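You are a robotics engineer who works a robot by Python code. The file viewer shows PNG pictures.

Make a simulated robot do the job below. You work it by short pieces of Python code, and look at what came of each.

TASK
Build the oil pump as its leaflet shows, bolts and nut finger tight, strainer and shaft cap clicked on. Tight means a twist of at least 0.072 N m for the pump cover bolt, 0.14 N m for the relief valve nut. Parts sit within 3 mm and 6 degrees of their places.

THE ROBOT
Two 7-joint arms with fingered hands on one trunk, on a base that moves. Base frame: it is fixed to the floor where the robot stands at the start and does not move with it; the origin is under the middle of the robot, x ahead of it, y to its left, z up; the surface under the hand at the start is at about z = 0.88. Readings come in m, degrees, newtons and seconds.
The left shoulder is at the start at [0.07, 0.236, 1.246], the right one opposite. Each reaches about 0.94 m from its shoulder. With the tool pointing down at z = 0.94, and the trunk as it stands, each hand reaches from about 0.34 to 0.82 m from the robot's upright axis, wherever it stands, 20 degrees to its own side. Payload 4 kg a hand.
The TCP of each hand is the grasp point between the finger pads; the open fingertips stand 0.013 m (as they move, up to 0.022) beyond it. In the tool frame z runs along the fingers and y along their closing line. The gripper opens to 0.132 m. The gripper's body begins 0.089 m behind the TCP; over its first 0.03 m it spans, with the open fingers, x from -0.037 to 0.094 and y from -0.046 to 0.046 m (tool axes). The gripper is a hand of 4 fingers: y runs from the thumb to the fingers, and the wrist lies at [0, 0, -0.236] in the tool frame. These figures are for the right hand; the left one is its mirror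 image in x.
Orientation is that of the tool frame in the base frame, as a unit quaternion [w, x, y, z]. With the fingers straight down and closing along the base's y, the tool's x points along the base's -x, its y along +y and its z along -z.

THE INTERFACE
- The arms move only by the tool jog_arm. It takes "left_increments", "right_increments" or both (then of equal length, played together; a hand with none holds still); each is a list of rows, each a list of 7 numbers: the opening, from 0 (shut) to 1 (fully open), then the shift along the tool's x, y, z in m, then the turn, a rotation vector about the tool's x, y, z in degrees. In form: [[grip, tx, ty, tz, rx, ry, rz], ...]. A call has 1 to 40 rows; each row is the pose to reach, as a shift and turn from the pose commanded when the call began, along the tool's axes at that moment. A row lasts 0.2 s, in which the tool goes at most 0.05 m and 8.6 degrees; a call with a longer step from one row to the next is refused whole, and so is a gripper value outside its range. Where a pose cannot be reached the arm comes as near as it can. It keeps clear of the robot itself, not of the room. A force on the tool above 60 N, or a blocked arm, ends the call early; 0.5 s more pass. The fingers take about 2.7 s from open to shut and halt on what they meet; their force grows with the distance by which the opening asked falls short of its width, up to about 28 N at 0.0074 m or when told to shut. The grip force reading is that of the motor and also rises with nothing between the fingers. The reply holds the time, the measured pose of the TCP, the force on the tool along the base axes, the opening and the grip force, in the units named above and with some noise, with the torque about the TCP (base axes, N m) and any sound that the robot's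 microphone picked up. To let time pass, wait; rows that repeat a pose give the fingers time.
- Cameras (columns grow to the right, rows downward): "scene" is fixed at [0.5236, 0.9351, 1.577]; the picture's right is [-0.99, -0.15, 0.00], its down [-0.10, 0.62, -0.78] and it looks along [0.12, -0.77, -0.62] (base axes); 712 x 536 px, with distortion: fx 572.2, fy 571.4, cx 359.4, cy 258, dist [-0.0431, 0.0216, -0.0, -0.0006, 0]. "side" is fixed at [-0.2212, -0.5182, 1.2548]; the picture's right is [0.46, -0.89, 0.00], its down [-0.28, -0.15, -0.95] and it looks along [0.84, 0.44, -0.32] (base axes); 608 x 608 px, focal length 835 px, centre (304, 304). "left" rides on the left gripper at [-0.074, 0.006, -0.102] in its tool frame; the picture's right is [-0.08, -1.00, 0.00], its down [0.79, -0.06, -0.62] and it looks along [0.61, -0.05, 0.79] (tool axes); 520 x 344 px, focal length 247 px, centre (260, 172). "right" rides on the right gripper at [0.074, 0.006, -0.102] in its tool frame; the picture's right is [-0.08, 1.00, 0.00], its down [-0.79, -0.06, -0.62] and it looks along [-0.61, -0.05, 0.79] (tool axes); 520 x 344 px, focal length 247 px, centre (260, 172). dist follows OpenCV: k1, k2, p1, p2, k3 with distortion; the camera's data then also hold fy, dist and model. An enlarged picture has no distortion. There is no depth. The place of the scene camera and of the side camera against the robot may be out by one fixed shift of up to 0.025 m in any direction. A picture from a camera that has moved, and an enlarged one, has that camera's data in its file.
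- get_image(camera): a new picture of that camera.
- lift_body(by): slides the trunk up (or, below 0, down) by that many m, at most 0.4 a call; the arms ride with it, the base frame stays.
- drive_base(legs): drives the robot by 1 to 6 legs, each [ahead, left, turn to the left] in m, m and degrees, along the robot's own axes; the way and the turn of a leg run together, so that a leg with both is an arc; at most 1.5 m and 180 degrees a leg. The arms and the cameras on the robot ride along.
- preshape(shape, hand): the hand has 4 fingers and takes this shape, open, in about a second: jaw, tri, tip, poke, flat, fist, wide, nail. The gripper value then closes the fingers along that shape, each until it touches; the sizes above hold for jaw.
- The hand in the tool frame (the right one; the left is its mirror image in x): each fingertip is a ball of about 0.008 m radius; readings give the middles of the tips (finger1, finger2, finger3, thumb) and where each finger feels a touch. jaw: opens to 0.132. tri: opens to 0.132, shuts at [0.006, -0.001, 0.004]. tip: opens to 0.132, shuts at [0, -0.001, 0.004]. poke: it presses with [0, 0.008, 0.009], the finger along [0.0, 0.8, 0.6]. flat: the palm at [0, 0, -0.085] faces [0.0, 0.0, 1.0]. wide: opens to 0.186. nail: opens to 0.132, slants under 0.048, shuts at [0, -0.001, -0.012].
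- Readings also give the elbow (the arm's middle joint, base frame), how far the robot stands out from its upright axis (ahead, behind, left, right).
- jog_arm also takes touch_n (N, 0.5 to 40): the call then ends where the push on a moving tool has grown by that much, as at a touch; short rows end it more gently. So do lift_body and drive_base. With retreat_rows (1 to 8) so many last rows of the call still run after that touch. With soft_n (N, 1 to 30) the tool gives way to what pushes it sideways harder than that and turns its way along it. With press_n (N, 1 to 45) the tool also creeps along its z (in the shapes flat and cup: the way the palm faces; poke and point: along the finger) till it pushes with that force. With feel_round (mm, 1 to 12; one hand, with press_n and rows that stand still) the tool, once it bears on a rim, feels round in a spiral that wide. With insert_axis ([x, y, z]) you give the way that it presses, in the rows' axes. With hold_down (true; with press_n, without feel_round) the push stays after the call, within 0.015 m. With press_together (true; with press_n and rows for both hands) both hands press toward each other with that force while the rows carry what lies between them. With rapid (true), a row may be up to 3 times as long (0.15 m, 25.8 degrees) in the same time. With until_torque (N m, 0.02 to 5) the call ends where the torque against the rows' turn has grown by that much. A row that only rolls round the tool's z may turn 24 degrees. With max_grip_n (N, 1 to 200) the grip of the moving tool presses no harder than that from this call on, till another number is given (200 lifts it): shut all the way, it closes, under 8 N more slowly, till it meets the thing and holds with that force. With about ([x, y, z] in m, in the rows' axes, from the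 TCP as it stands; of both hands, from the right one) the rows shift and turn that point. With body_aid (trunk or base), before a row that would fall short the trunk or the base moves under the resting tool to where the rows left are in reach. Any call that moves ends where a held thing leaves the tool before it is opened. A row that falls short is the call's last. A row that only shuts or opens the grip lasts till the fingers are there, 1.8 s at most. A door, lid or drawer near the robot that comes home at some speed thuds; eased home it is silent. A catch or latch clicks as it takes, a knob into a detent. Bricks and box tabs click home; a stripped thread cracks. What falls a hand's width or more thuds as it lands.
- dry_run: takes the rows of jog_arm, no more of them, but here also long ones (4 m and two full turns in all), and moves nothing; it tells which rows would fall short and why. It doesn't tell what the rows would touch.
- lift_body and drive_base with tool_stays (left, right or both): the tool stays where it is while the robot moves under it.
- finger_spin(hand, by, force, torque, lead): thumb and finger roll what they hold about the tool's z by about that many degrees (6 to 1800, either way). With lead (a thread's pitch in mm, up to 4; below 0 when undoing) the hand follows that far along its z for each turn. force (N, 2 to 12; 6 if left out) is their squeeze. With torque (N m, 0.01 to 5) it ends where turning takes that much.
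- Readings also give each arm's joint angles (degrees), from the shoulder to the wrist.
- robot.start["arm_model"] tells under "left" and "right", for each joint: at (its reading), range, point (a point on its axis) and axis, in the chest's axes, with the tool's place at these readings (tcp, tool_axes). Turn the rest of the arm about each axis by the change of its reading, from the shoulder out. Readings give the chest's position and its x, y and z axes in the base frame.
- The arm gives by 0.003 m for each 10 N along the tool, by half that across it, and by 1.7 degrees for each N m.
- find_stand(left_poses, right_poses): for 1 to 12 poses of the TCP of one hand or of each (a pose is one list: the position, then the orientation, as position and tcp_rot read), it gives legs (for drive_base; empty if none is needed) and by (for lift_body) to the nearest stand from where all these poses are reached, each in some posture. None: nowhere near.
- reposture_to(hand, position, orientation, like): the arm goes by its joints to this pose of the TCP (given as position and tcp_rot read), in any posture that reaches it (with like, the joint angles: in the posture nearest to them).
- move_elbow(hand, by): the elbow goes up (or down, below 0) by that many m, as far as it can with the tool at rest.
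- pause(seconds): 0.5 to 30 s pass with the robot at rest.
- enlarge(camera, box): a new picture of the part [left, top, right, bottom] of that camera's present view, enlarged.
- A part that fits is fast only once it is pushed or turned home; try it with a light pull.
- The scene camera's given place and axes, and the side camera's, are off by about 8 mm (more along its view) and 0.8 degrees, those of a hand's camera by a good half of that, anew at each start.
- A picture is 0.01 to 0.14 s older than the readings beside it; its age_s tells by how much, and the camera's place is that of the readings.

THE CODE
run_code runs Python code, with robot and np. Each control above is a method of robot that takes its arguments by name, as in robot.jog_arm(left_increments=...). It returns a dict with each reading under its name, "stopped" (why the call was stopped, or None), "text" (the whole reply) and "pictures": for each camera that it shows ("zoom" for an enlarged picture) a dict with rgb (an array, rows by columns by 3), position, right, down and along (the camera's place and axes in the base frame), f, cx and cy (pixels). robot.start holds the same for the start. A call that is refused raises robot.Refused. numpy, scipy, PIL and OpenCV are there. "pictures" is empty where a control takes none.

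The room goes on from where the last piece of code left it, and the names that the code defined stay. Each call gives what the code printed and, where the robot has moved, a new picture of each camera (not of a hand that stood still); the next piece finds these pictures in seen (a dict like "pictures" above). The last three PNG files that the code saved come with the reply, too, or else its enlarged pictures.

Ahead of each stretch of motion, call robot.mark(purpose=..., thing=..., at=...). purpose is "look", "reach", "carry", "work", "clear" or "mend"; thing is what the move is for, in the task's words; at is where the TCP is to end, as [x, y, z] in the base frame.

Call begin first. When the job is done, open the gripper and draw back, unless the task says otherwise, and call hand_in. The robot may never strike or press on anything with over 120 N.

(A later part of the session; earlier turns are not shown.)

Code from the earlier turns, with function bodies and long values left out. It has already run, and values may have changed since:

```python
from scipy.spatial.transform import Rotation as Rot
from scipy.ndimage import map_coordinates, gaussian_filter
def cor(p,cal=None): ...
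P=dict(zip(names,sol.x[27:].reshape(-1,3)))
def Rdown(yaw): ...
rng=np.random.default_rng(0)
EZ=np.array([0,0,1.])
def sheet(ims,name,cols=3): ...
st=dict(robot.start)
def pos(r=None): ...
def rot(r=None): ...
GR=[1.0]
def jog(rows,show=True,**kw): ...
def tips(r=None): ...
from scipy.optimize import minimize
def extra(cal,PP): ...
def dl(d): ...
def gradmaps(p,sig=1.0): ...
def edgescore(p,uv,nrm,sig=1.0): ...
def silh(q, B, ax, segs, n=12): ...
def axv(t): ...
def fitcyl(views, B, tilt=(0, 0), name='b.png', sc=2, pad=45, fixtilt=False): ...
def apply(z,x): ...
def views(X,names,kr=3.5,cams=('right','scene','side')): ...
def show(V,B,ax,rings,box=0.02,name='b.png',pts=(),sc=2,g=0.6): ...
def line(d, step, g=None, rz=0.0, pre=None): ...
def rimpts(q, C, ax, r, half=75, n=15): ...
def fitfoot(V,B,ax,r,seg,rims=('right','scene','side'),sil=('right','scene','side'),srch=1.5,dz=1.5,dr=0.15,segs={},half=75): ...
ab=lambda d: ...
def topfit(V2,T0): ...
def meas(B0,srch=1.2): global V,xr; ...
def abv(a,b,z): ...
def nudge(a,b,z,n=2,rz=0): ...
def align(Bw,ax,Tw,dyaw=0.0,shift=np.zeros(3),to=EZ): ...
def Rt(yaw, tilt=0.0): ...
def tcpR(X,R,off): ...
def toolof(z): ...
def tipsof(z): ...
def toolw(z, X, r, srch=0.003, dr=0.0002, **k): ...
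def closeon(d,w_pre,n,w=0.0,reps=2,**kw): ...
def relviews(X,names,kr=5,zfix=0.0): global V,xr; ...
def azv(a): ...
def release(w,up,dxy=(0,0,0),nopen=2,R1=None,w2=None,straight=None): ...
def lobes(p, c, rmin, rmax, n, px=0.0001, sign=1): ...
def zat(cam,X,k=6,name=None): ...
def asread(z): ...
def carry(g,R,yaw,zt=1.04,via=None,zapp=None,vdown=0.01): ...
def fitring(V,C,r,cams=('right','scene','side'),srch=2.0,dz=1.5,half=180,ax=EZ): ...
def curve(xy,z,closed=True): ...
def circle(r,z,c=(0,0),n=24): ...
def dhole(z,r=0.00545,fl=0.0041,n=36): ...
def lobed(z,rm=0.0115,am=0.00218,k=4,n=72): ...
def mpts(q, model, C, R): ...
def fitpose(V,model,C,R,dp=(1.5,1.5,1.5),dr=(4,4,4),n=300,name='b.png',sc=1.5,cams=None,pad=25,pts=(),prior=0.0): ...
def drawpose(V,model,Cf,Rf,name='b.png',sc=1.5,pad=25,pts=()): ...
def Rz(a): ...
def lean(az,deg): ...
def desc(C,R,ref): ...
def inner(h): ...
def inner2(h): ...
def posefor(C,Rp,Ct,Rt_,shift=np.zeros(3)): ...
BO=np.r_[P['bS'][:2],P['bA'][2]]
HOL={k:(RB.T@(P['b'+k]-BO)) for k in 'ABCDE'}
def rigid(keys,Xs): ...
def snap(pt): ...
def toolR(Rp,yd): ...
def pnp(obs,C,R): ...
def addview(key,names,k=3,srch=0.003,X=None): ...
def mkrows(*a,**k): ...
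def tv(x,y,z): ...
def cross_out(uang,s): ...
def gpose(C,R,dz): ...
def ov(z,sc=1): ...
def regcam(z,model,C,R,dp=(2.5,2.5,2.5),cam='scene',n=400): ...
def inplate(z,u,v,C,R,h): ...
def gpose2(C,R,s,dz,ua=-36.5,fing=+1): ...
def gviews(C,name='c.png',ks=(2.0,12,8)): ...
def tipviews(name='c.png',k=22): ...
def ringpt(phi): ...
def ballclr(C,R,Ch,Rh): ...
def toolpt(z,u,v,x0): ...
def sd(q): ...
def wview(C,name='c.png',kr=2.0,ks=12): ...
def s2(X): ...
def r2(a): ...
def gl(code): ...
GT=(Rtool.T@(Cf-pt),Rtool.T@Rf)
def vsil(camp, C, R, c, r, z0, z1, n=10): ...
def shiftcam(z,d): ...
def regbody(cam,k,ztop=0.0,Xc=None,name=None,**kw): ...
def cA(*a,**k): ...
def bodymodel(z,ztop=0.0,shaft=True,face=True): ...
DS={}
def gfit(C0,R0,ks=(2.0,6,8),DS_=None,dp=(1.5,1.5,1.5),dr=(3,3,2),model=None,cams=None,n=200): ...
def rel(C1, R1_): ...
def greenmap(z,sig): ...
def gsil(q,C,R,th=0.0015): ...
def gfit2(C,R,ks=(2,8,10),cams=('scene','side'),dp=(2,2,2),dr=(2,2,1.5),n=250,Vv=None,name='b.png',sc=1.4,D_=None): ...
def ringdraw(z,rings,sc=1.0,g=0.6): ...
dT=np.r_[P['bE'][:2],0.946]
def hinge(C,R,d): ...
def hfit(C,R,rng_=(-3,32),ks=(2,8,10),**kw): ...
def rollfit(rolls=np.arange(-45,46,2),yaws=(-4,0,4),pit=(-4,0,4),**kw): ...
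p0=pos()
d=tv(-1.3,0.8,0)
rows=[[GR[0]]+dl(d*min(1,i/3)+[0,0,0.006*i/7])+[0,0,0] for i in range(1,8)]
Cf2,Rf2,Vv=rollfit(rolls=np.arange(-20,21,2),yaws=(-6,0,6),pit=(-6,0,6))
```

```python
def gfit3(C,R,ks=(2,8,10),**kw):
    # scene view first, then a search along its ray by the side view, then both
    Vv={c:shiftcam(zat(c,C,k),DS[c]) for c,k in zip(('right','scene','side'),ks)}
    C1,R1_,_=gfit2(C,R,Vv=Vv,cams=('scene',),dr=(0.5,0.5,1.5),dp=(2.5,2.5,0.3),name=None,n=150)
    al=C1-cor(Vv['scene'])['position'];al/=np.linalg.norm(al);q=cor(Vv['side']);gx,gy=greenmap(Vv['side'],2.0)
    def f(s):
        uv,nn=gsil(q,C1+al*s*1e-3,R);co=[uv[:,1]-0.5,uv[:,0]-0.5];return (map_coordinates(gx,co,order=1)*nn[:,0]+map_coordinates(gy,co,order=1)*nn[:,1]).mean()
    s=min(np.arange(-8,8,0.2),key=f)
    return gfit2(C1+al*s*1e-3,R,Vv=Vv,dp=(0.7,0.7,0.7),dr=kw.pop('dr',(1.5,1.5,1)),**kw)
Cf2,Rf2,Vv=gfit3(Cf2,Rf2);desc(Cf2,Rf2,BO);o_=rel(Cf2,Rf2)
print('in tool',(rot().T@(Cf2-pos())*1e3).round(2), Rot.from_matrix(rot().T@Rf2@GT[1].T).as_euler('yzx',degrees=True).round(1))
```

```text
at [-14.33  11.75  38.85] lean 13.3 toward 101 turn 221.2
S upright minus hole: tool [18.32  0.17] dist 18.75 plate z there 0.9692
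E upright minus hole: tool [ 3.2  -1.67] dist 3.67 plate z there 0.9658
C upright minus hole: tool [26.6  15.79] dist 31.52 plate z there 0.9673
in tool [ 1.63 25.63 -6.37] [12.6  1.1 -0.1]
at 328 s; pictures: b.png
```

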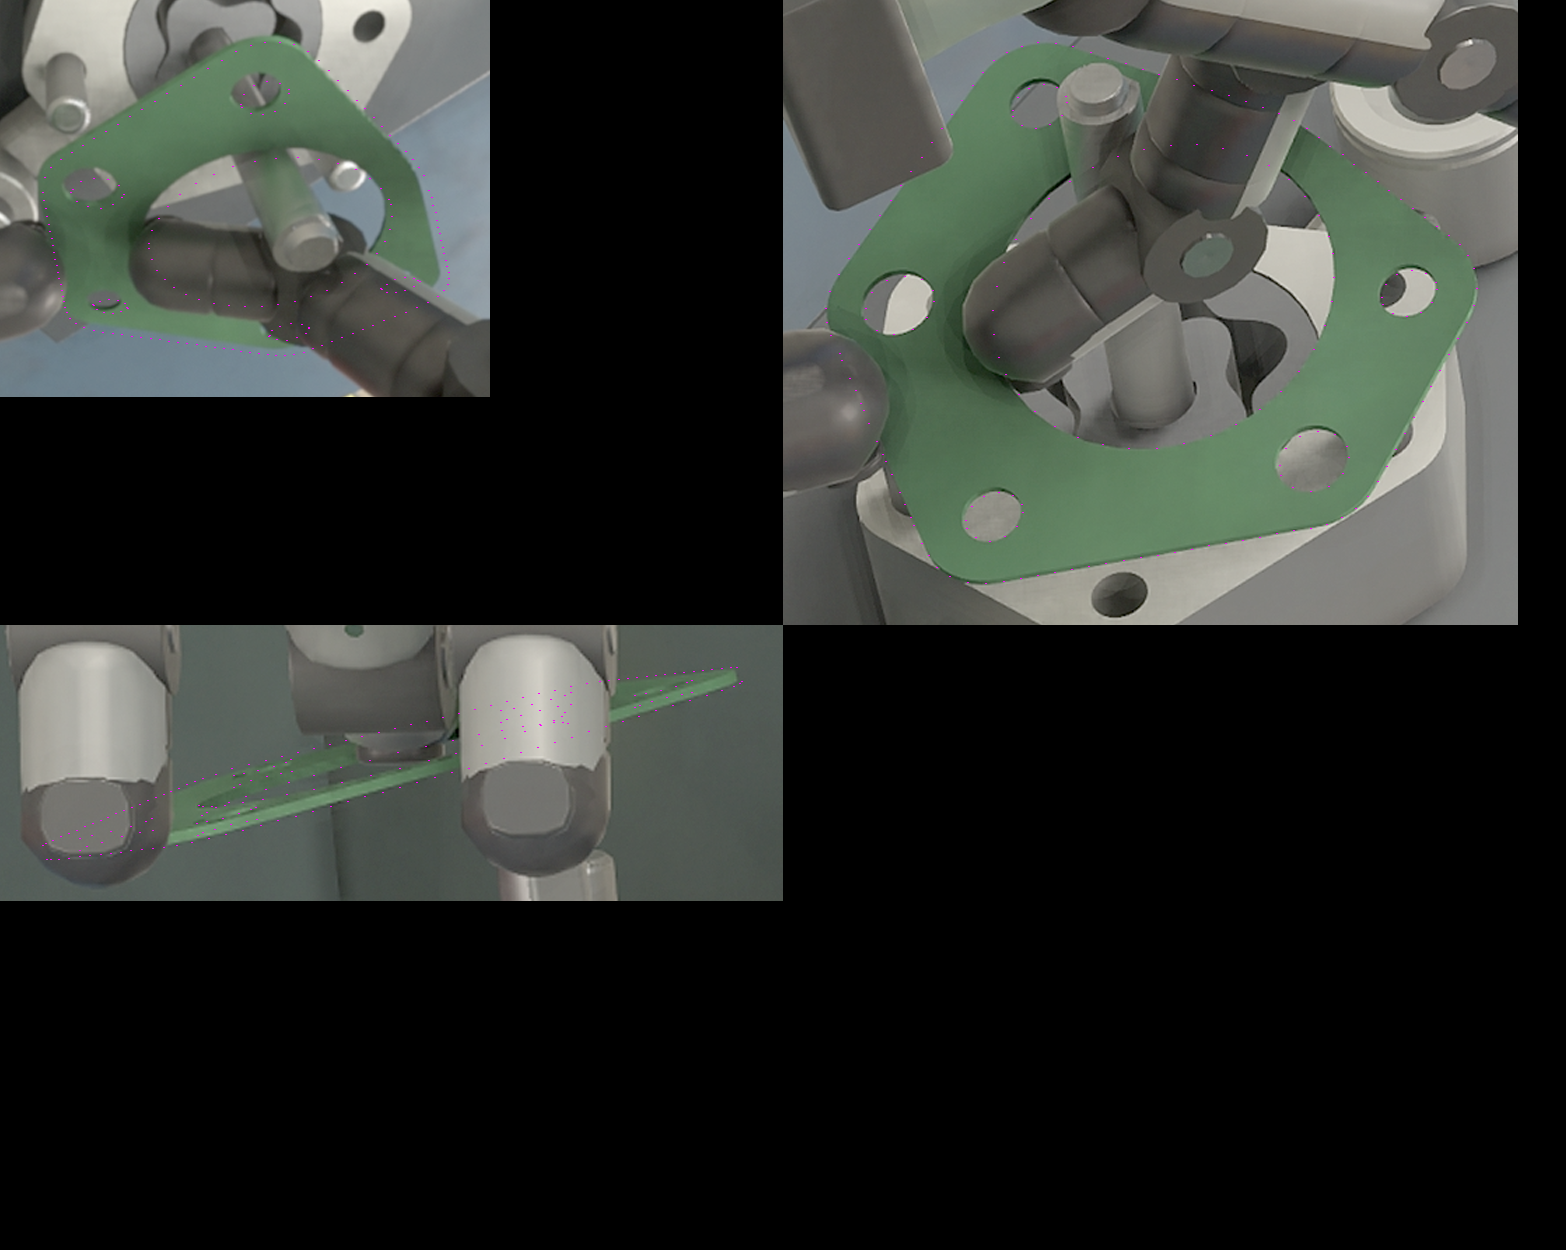

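```python
def moveplate(C,R,hole,T,rv,n=8,touch=2.5,lead=4,gain=1.0):
    # bring that hole of the held plate to T, turning by rv (tool axes, degrees) about it
    p0=pos();R0_=rot();Ew=C+R@HOL[hole];dE=np.array(T)-Ew;dE[:2]*=gain;rows=[]
    for i in range(1,n+1):
        f=i/n;f=f*f*(3-2*f)*0.5+f*0.5;fl=min(1,i/lead);r_=np.array(rv,float)*f
        Rc=Rot.from_rotvec(R0_@np.radians(r_)).as_matrix()
        pT=Ew+np.r_[dE[:2]*fl,dE[2]*f]+Rc@(p0-Ew)
        rows.append([GR[0]]+dl(pT-p0)+[float(v) for v in r_])
    jog(rows,touch_n=touch);print(st.get('right_touch'),st['right_grip_width'])
    return Ew+dE+Rc@(C-Ew),Rc@R
Rc=Rot.from_rotvec(rot()@np.radians([-2,-5.5,0])).as_matrix();desc(Cf2,Rc@Rf2,BO)
robot.mark(purpose='mend',thing='gasket',at=[float(v) for v in pos()+[0.002,-0.002,-0.015]])
C0,R0=moveplate(Cf2,Rf2,'E',np.r_[P['bE'][:2],0.9505]+tv(0,0.4,0),(-2,-5.5,0))
Cf2,Rf2,Vv=gfit3(C0,R0);desc(Cf2,Rf2,C0);o_=rel(Cf2,Rf2)
```

```text
at [-14.33  11.75  38.85] lean 10.3 toward 77 turn 221.2
t 329.8 p [0.7967 0.4801 0.944 ] yaw 128.3 tilt [-8.84 -0.14] F [-0.4, 0.0, -0.4] w 0.0098 gf 2.1 | stop: None
    ['right_touch: [-, [-0.0034, 0.0072, -0.0027], -, [-0.0015, -0.0096, -0.003]]', "right joints allow a turn about the tool's z of: [230.0, -150.0]"]
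[None, [-0.0034, 0.0072, -0.0027], None, [-0.0015, -0.0096, -0.003]] 0.0098
at [ 0.64  0.98 -0.32] lean 10.7 toward 78 turn 220.9
S upright minus hole: tool [15.04  2.72] dist 15.64 plate z there 0.9549
E upright minus hole: tool [-0.15  0.7 ] dist 0.71 plate z there 0.9504
C upright minus hole: tool [23.62 18.64] dist 30.59 plate z there 0.9557
at 330 s; pictures: scene, right, side, b.png
```

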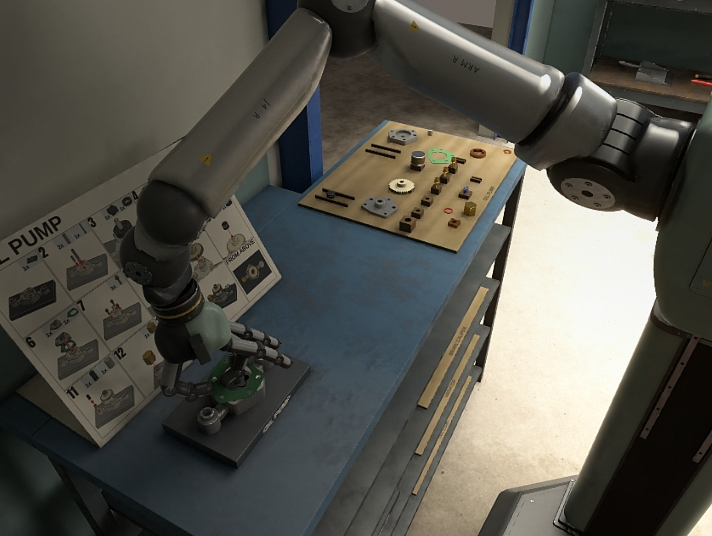

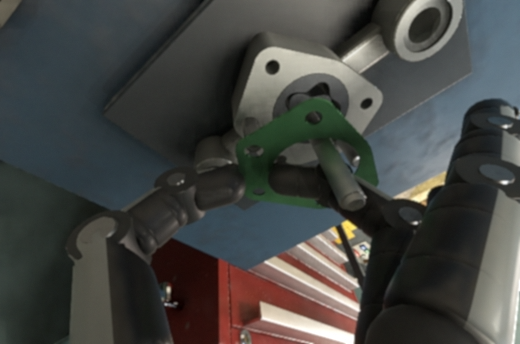

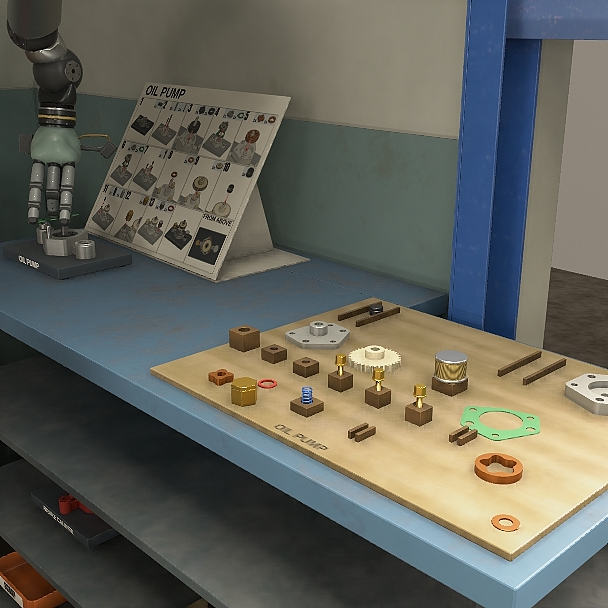

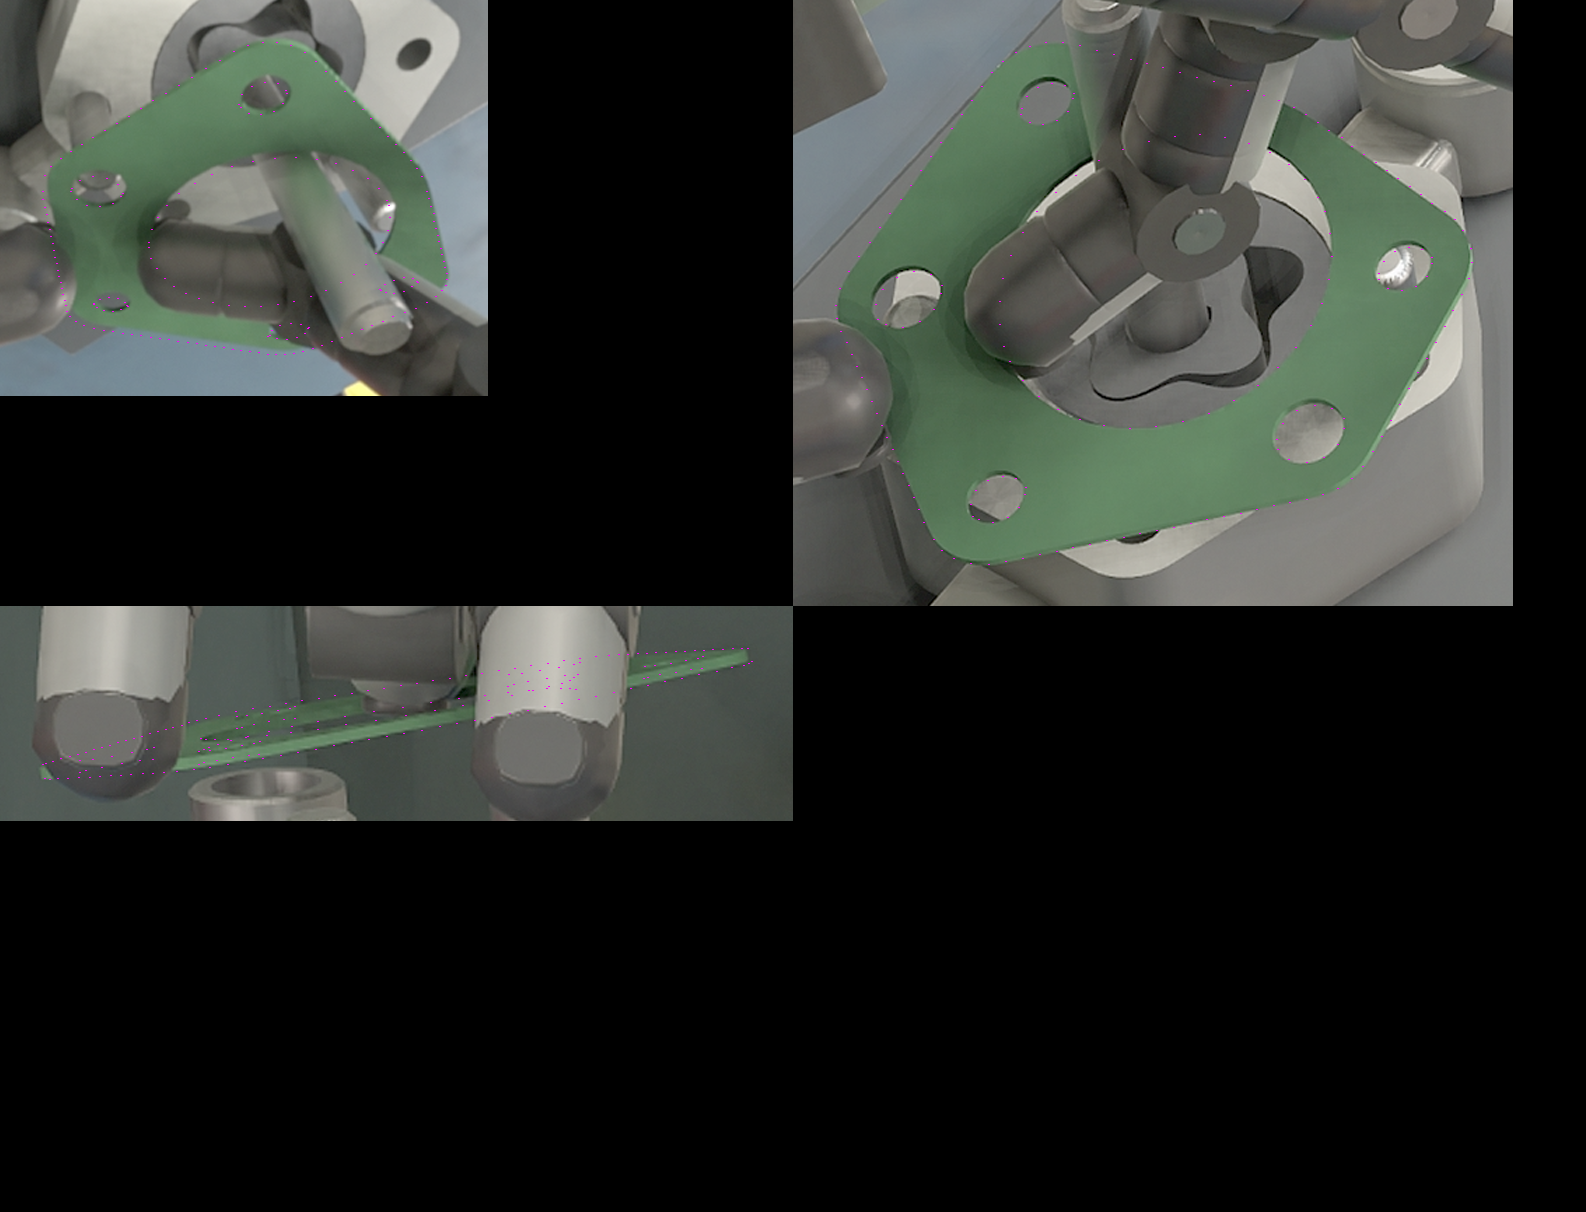

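```python
Ew=Cf2+Rf2@HOL['E']
DS['right'],_,_=regbody('right',2.0)
ims=[]
for cam,k,s_ in(('scene',30,1.0),('right',8,1.37)):
    z=shiftcam(zat(cam,Ew,k),DS[cam]);ims.append(ringdraw(z,[(Ew,0.0043,(255,0,255),Rf2),(dT,0.003,(0,255,255)),(dT-[0,0,0.0009],0.0039,(255,255,0))],s_))
sheet(ims,'c.png',2)
```

```text
right body seen off by [-0.28 -2.67] [-2.1  0.7  1.5]
at 330 s; pictures: c.png
```

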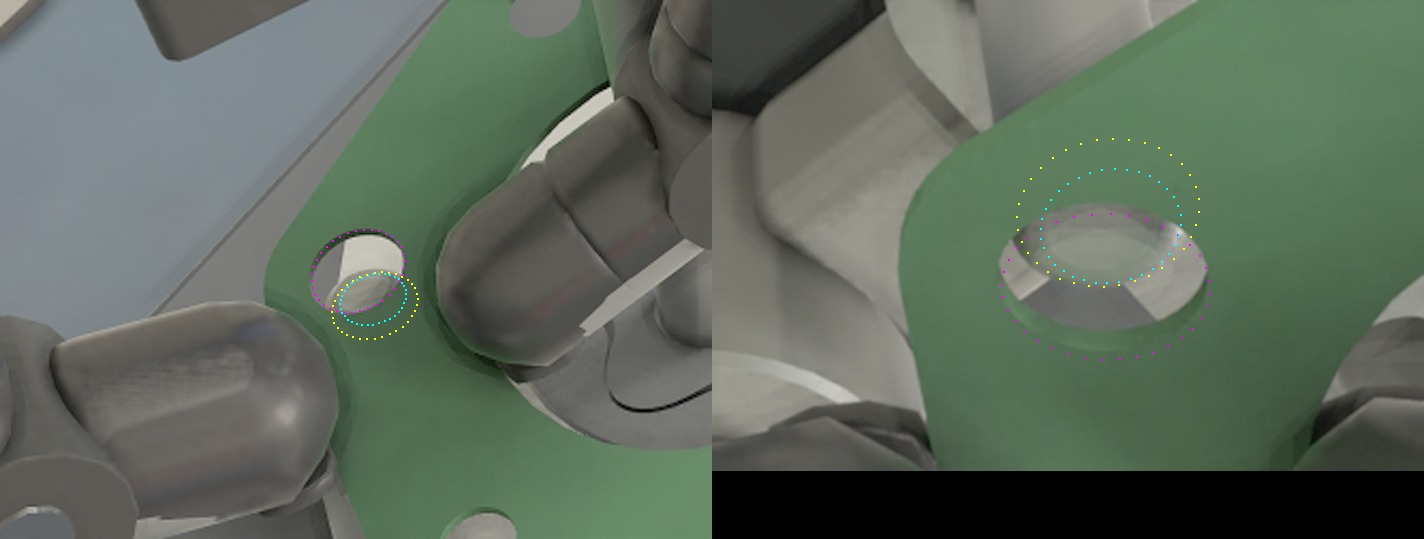

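```python
p0=pos()
dxy=tv(-0.1,0.35,0);dxy[2]=0
robot.mark(purpose='work',thing='gasket',at=[float(v) for v in p0+dxy+[0,0,-0.0085]])
rows=[[GR[0]]+dl(dxy*min(1,i/2)+[0,0,-0.0085*i/9])+[0,0,0] for i in range(1,10)]
r=jog(rows,touch_n=1.5)
print(st.get('right_touch'),st['right_grip_width'])
C0=Cf2+dxy+[0,0,-0.0085]
Cf2,Rf2,Vv=gfit3(C0,Rf2,dr=(4,4,2));desc(Cf2,Rf2,C0);o_=rel(Cf2,Rf2)
```

```text
t 331.8 p [0.7977 0.4802 0.9358] yaw 128.3 tilt [-8.84 -0.14] F [-0.2, -0.4, 0.3] w 0.0098 gf 1.9 | stop: None
    ['right_touch: [-, [-0.0029, 0.0063, -0.0034], -, [-0.0008, -0.0103, -0.0023]]', "right joints allow a turn about the tool's z of: [230.0, -150.0]"]
[None, [-0.0029, 0.0063, -0.0034], None, [-0.0008, -0.0103, -0.0023]] 0.0098
at [0.26 0.44 0.41] lean 12.9 toward 79 turn 221.1
S upright minus hole: tool [15.12  2.95] dist 15.88 plate z there 0.9474
E upright minus hole: tool [-0.01  0.85] dist 0.85 plate z there 0.9420
C upright minus hole: tool [23.54 18.79] dist 30.86 plate z there 0.9483
at 332 s; pictures: scene, right, side, b.png
```

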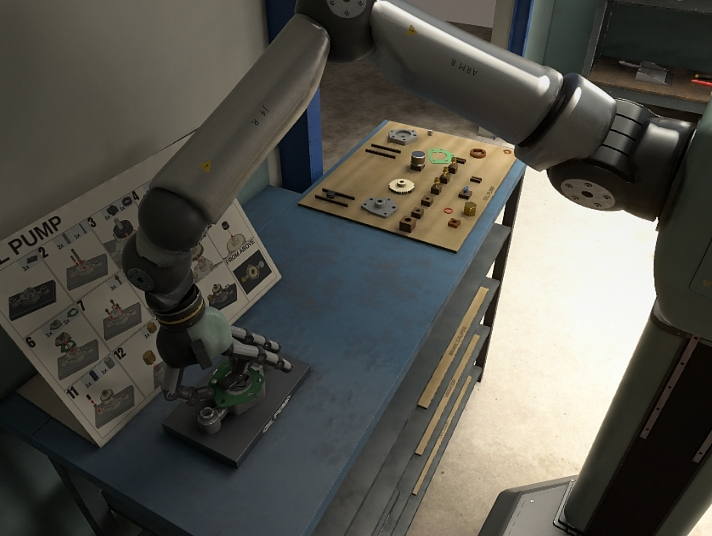

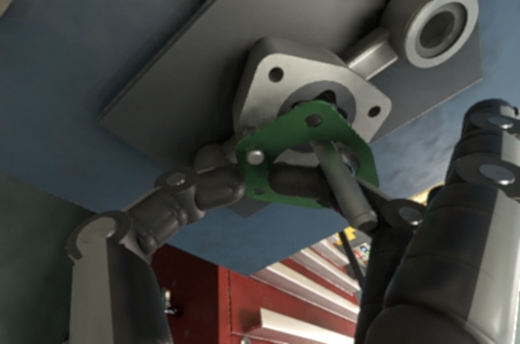

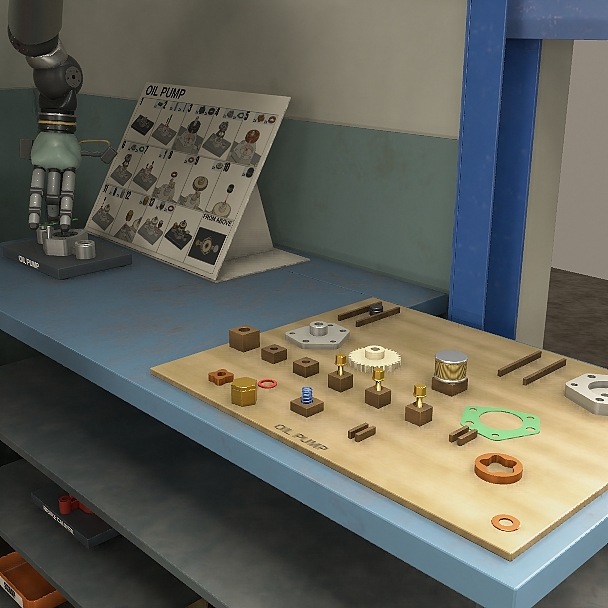

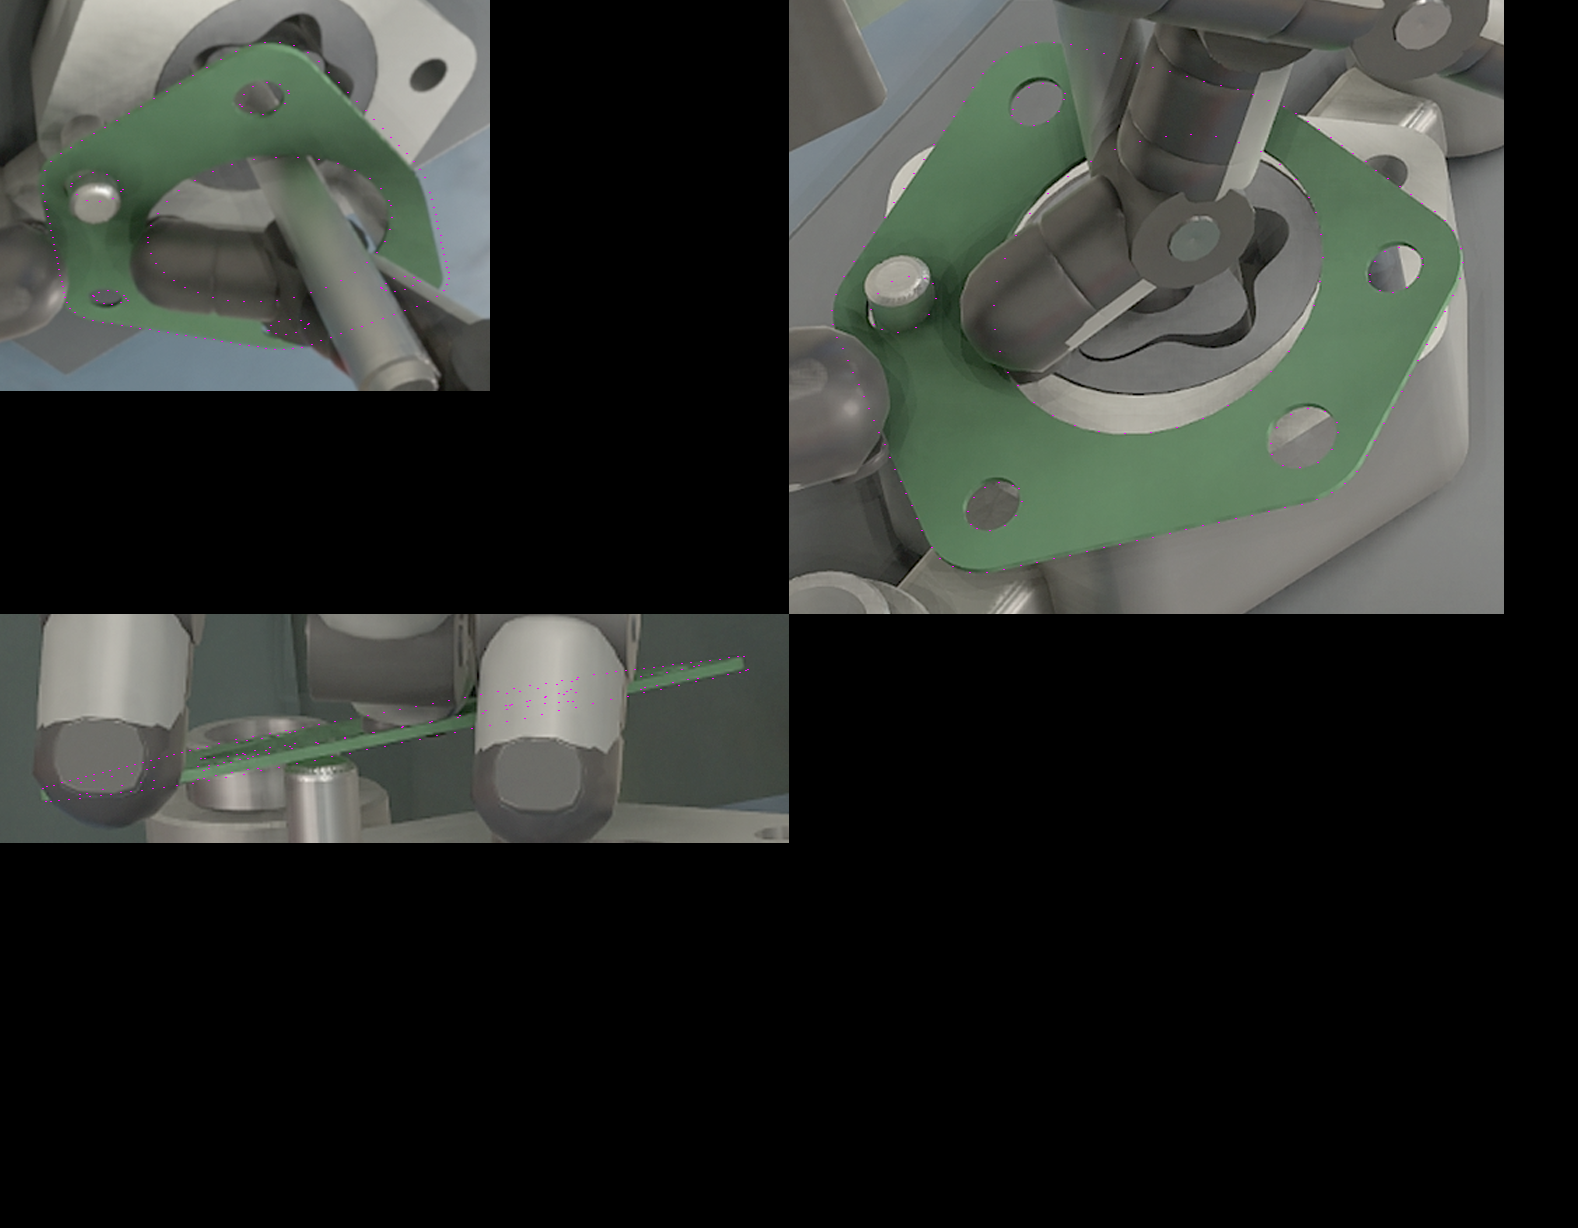

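```python
p0=pos()
robot.mark(purpose='clear',thing='gasket',at=[float(v) for v in p0+[0,0,0.012]])
g_=0.020/0.132
rows=[[g_,0,0,0,0,0,0]]*2+[[g_]+dl(tv(-0.4,0,0)*i+[0,0,0.004*i])+[0,1.5*i,0] for i in (1,2,3)]
r=jog(rows)
print(st.get('right_touch'),st['right_grip_width'])
V=gviews(BO+[0,0,0.012],ks=(2,7,10))
```

```text
t 334.1 p [0.7954 0.4809 0.9476] yaw 128.5 tilt [-6.24 -3.46] F [0.0, -0.9, -1.0] w 0.0192 gf 0.0 | stop: None
    ["right joints allow a turn about the tool's z of: [230.0, -150.0]"]
None 0.0192
at 334 s; pictures: scene, right, side, c.png
```

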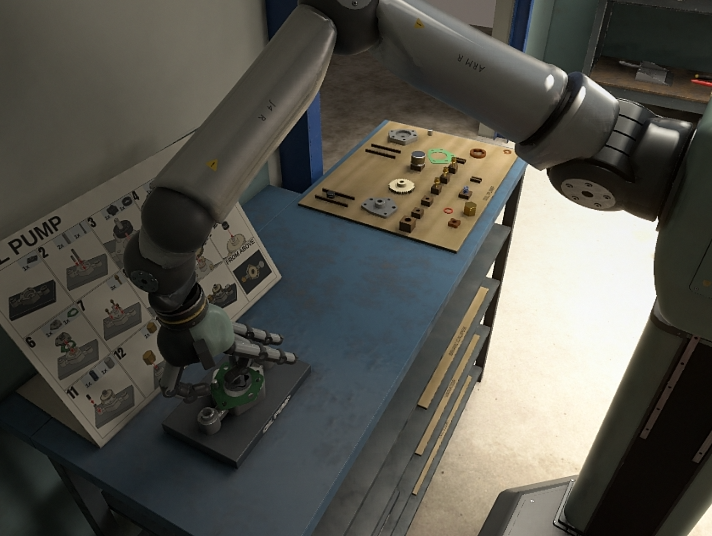

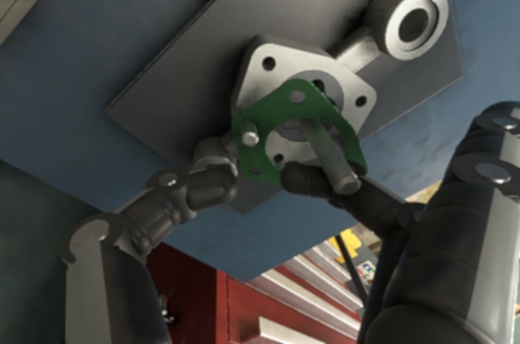

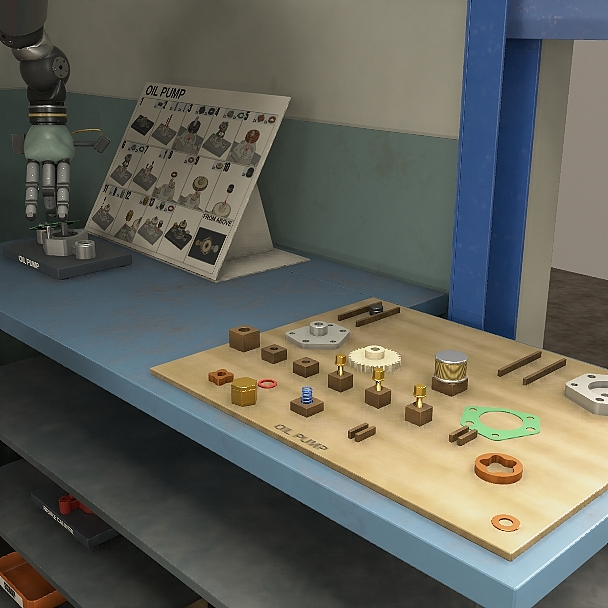

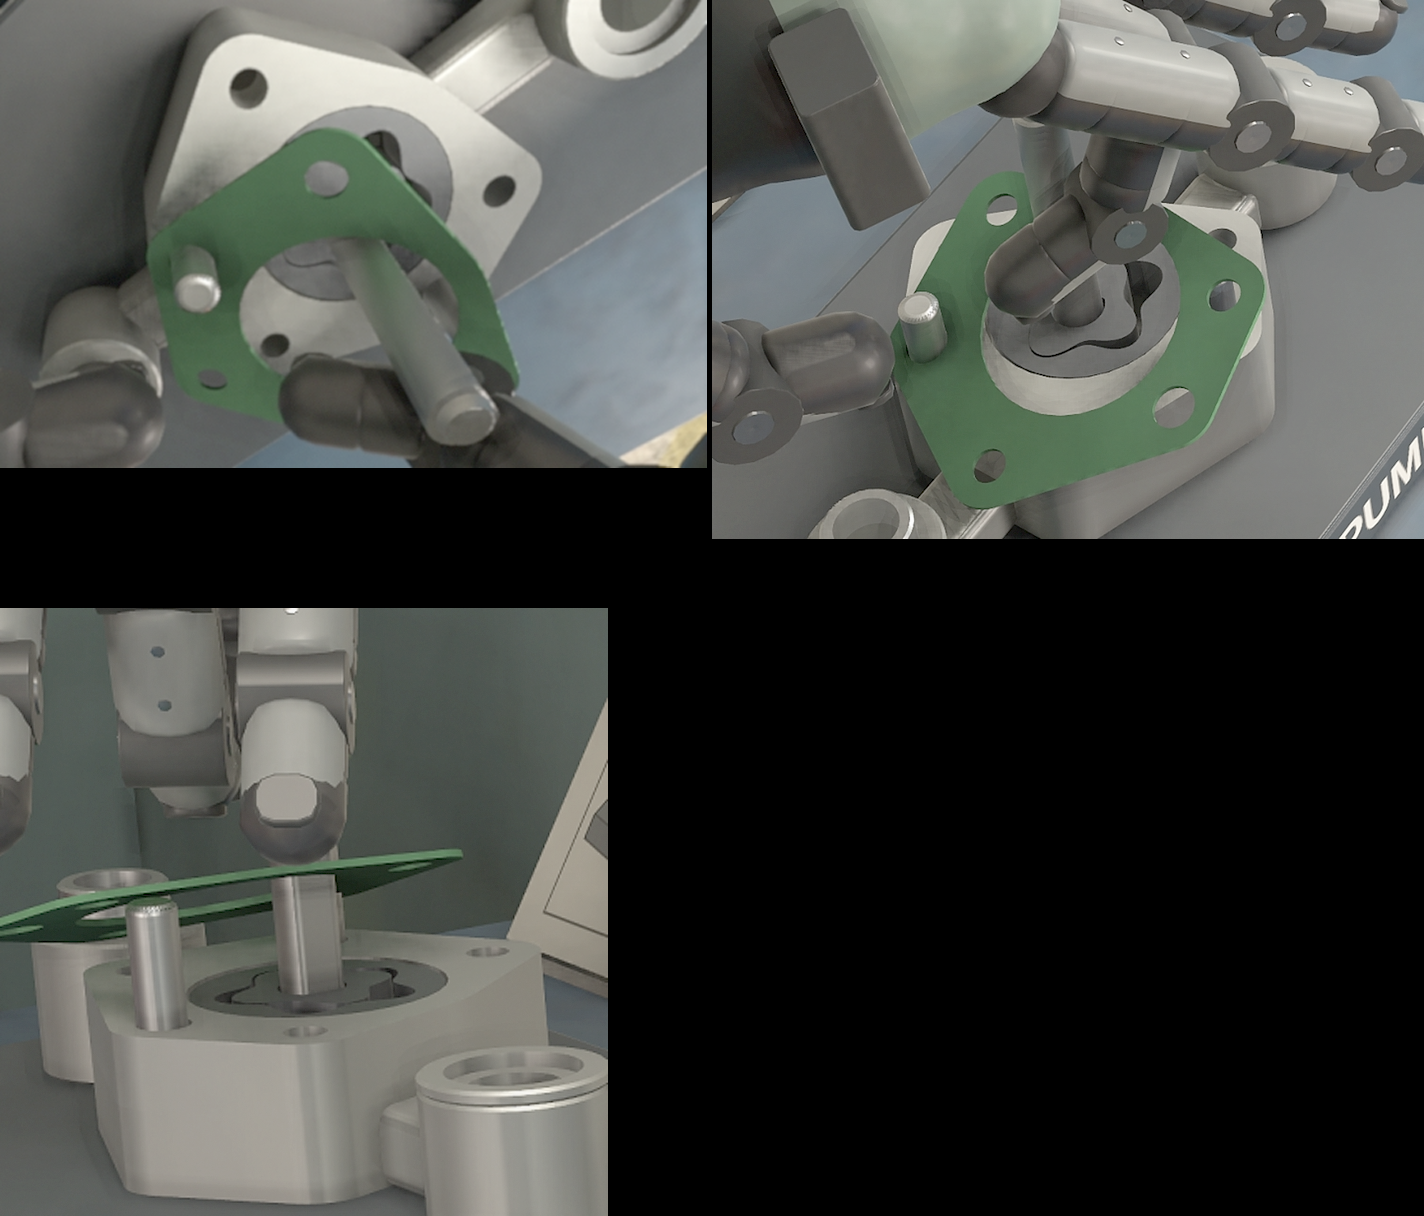

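```python
def hangfit(turns,zs=np.arange(0.928,0.944,0.002),rolls=np.arange(-14,15,4),ks=(2,7,10),ztop=0.946,**kw):
    Vv={c:shiftcam(zat(c,BO+[0,0,0.012],k),DS[c]) for c,k in zip(('right','scene','side'),ks)}
    u=P['bC']-P['bE'];u[2]=0;L_=np.linalg.norm(u);u/=L_;nn_=np.cross(u,EZ)
    def ps(t,z,ro):
        pit=np.arctan2(ztop+0.0015-z,L_-0.003)
        R_=Rot.from_rotvec(nn_*pit).as_matrix()@Rot.from_rotvec(u*np.radians(ro)).as_matrix()@Rz(t)
        return np.r_[P['bE'][:2],z]-R_@HOL['E'],R_
    Q={c:cor(Vv[c]) for c in Vv}
    def f(x):
        t=0
        for c in('scene','side'):
            gx,gy=greenmap(Vv[c],4.0);uv,nn=gsil(Q[c],*ps(*x));co=[uv[:,1]-0.5,uv[:,0]-0.5];t+=(map_coordinates(gx,co,order=1)*nn[:,0]+map_coordinates(gy,co,order=1)*nn[:,1]).mean()
        return t
    x=min(((a,b,c_) for a in turns for b in zs for c_ in rolls),key=f);print('coarse',x)
    return gfit2(*ps(*x),Vv=Vv,dr=(3,3,2),dp=(1.2,1.2,1.5),**kw)
Cf2,Rf2,Vv=hangfit(np.arange(217,228,2));desc(Cf2,Rf2,BO);o_=rel(Cf2,Rf2)
HF=Rdown(128.4)
def hf(X): X=np.array(X);return np.r_[(HF.T@(X-P['bE'])*1e3)[:2]+[14.5,-2],X[2]*1e3].round(1)
for k in HOL: print(k,hf(Cf2+Rf2@HOL[k]))
print('tips',[hf(t) for t in tips()],hf(pos()),hf(P['bC']),hf(P['bRel']),hf(P['bStr']))
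```

```text
coarse (np.int64(219), np.float64(0.9400000000000001), np.int64(10))
at [-12.2   14.33  16.96] lean 13.4 toward 63 turn 224.2
S upright minus hole: tool [17.8   3.53] dist 18.31 plate z there 0.9461
E upright minus hole: tool [3.98 1.94] dist 4.47 plate z there 0.9395
C upright minus hole: tool [26.1  17.94] dist 32.02 plate z there 0.9491
A [ 28.8  19.7 945.6]
B [-16.3  52.  948.1]
C [-32.   34.4 942.7]
D [-21.4  -1.9 935.9]
E [ 10.5  -3.8 938.7]
tips [array([ 19.8, 100.1, 969.6]), array([ -3.8,  18.2, 961. ]), array([-27. , 102.3, 972.3]), array([ -3.3, -19.4, 957.3])] [ -4.2   1.8 947.6] [ -5.8  51.6 926.2] [-20.7 -27.  932.2] [ 49.9  83.  924.6]
at 334 s; pictures: b.png
```

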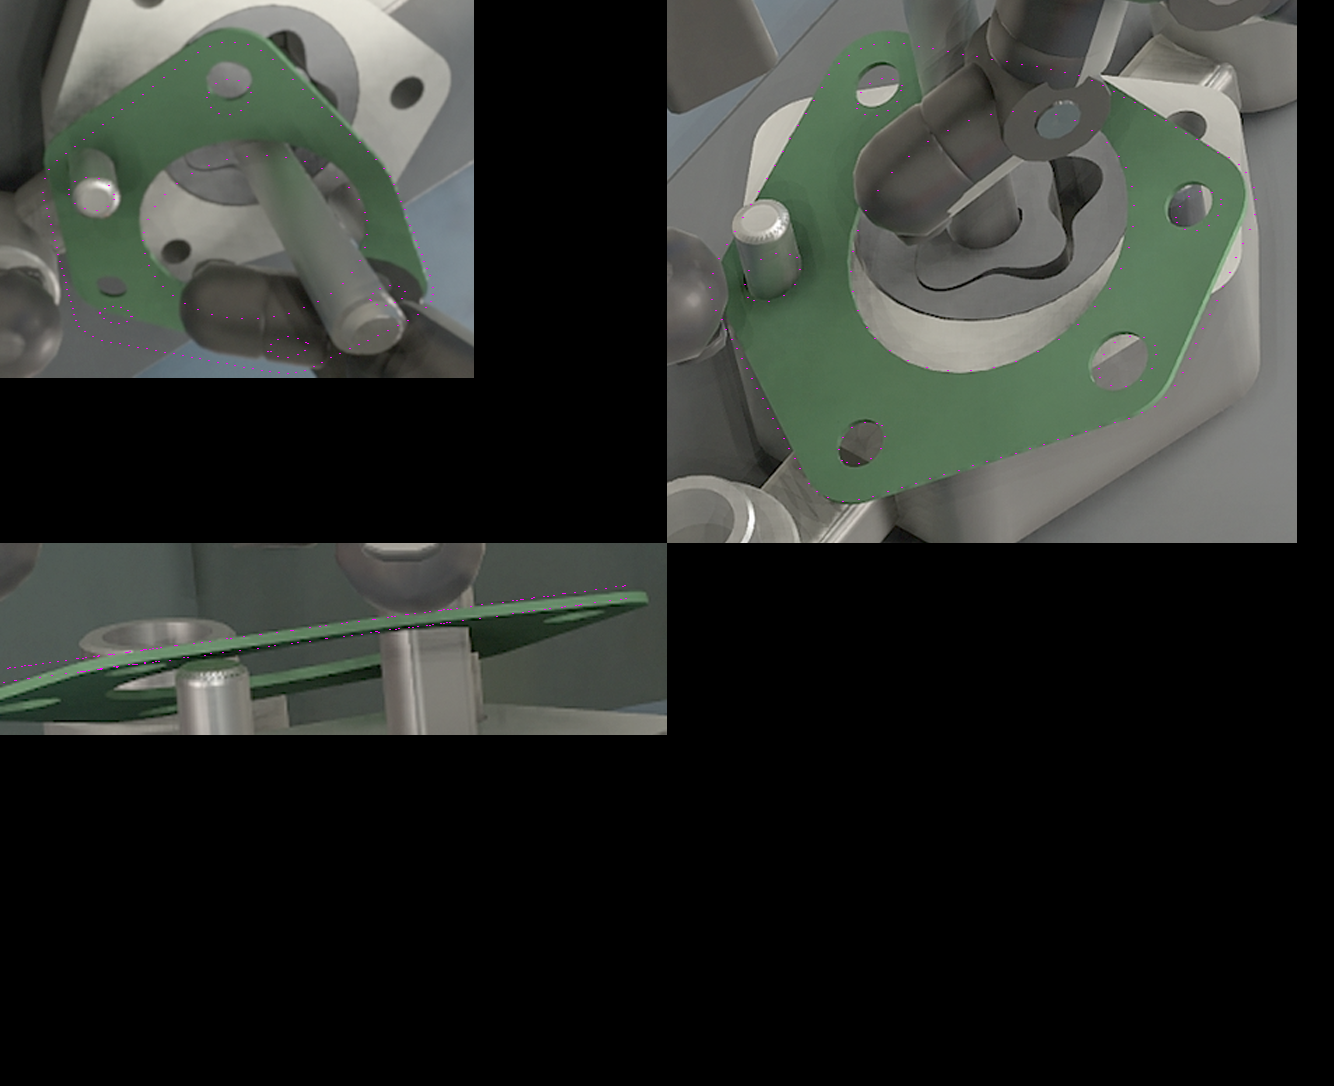

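```python
def hangfit(trng,zrng=(0.927,0.944),rrng=(-14,14),prng=None,ks=(2,7,10),ztop=0.946,n=1500,cams=('scene','side'),**kw):
    Vv={c:shiftcam(zat(c,BO+[0,0,0.012],k),DS[c]) for c,k in zip(('right','scene','side'),ks)}
    u=P['bC']-P['bE'];u[2]=0;L_=np.linalg.norm(u);u/=L_;nn_=np.cross(u,EZ)
    def ps(x):
        t,z,ro,dp_=x
        pit=np.arctan2(ztop+0.002-z*1e-3,L_-0.003)+np.radians(dp_)
        R_=Rot.from_rotvec(nn_*pit).as_matrix()@Rot.from_rotvec(u*np.radians(ro)).as_matrix()@Rz(t)
        return np.r_[P['bE'][:2],z*1e-3]-R_@HOL['E'],R_
    Q={c:cor(Vv[c]) for c in Vv}
    def f(x,sig):
        t=0
        for c in cams:
            gx,gy=greenmap(Vv[c],sig);uv,nn=gsil(Q[c],*ps(x));co=[uv[:,1]-0.5,uv[:,0]-0.5];t+=(map_coordinates(gx,co,order=1)*nn[:,0]+map_coordinates(gy,co,order=1)*nn[:,1]).mean()*(1 if c=='scene' else 0.5)
        return t
    pr_=prng or(-1,1);lo=np.array([trng[0],zrng[0]*1e3,rrng[0],pr_[0]]);hi=np.array([trng[1],zrng[1]*1e3,rrng[1],pr_[1]])
    cand=sorted(rng.uniform(lo,hi,(n,4)),key=lambda x:f(x,6.0))[:5]
    o=min((minimize(f,x,args=(3.0,),method='Nelder-Mead',options=dict(initial_simplex=x+np.vstack([np.zeros(4),np.diag([1,1,2,1])]),maxfev=250)) for x in cand),key=lambda o:o.fun);print('coarse',o.x.round(1))
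    return gfit2(*ps(o.x),Vv=Vv,dr=(1,1,1),dp=(0.5,0.5,0.5),n=60,cams=cams,**kw)
Cf2,Rf2,Vv=hangfit((216,228));desc(Cf2,Rf2,BO);o_=rel(Cf2,Rf2)
for k in HOL: print(k,hf(Cf2+Rf2@HOL[k]))
```

```text
coarse [219.6 934.2  15.    1.5]
at [-10.12  12.56  14.78] lean 21.6 toward 63 turn 221.8
S upright minus hole: tool [15.2   3.38] dist 15.95 plate z there 0.9453
E upright minus hole: tool [-0.14  0.23] dist 0.27 plate z there 0.9342
C upright minus hole: tool [23.68 19.13] dist 31.61 plate z there 0.9503
A [ 31.4  20.9 945.2]
B [-15.1  51.  948.5]
C [-29.7  33.7 939.9]
D [-17.1  -1.1 929.4]
E [ 14.6  -2.2 934.1]
at 334 s; pictures: b.png
```

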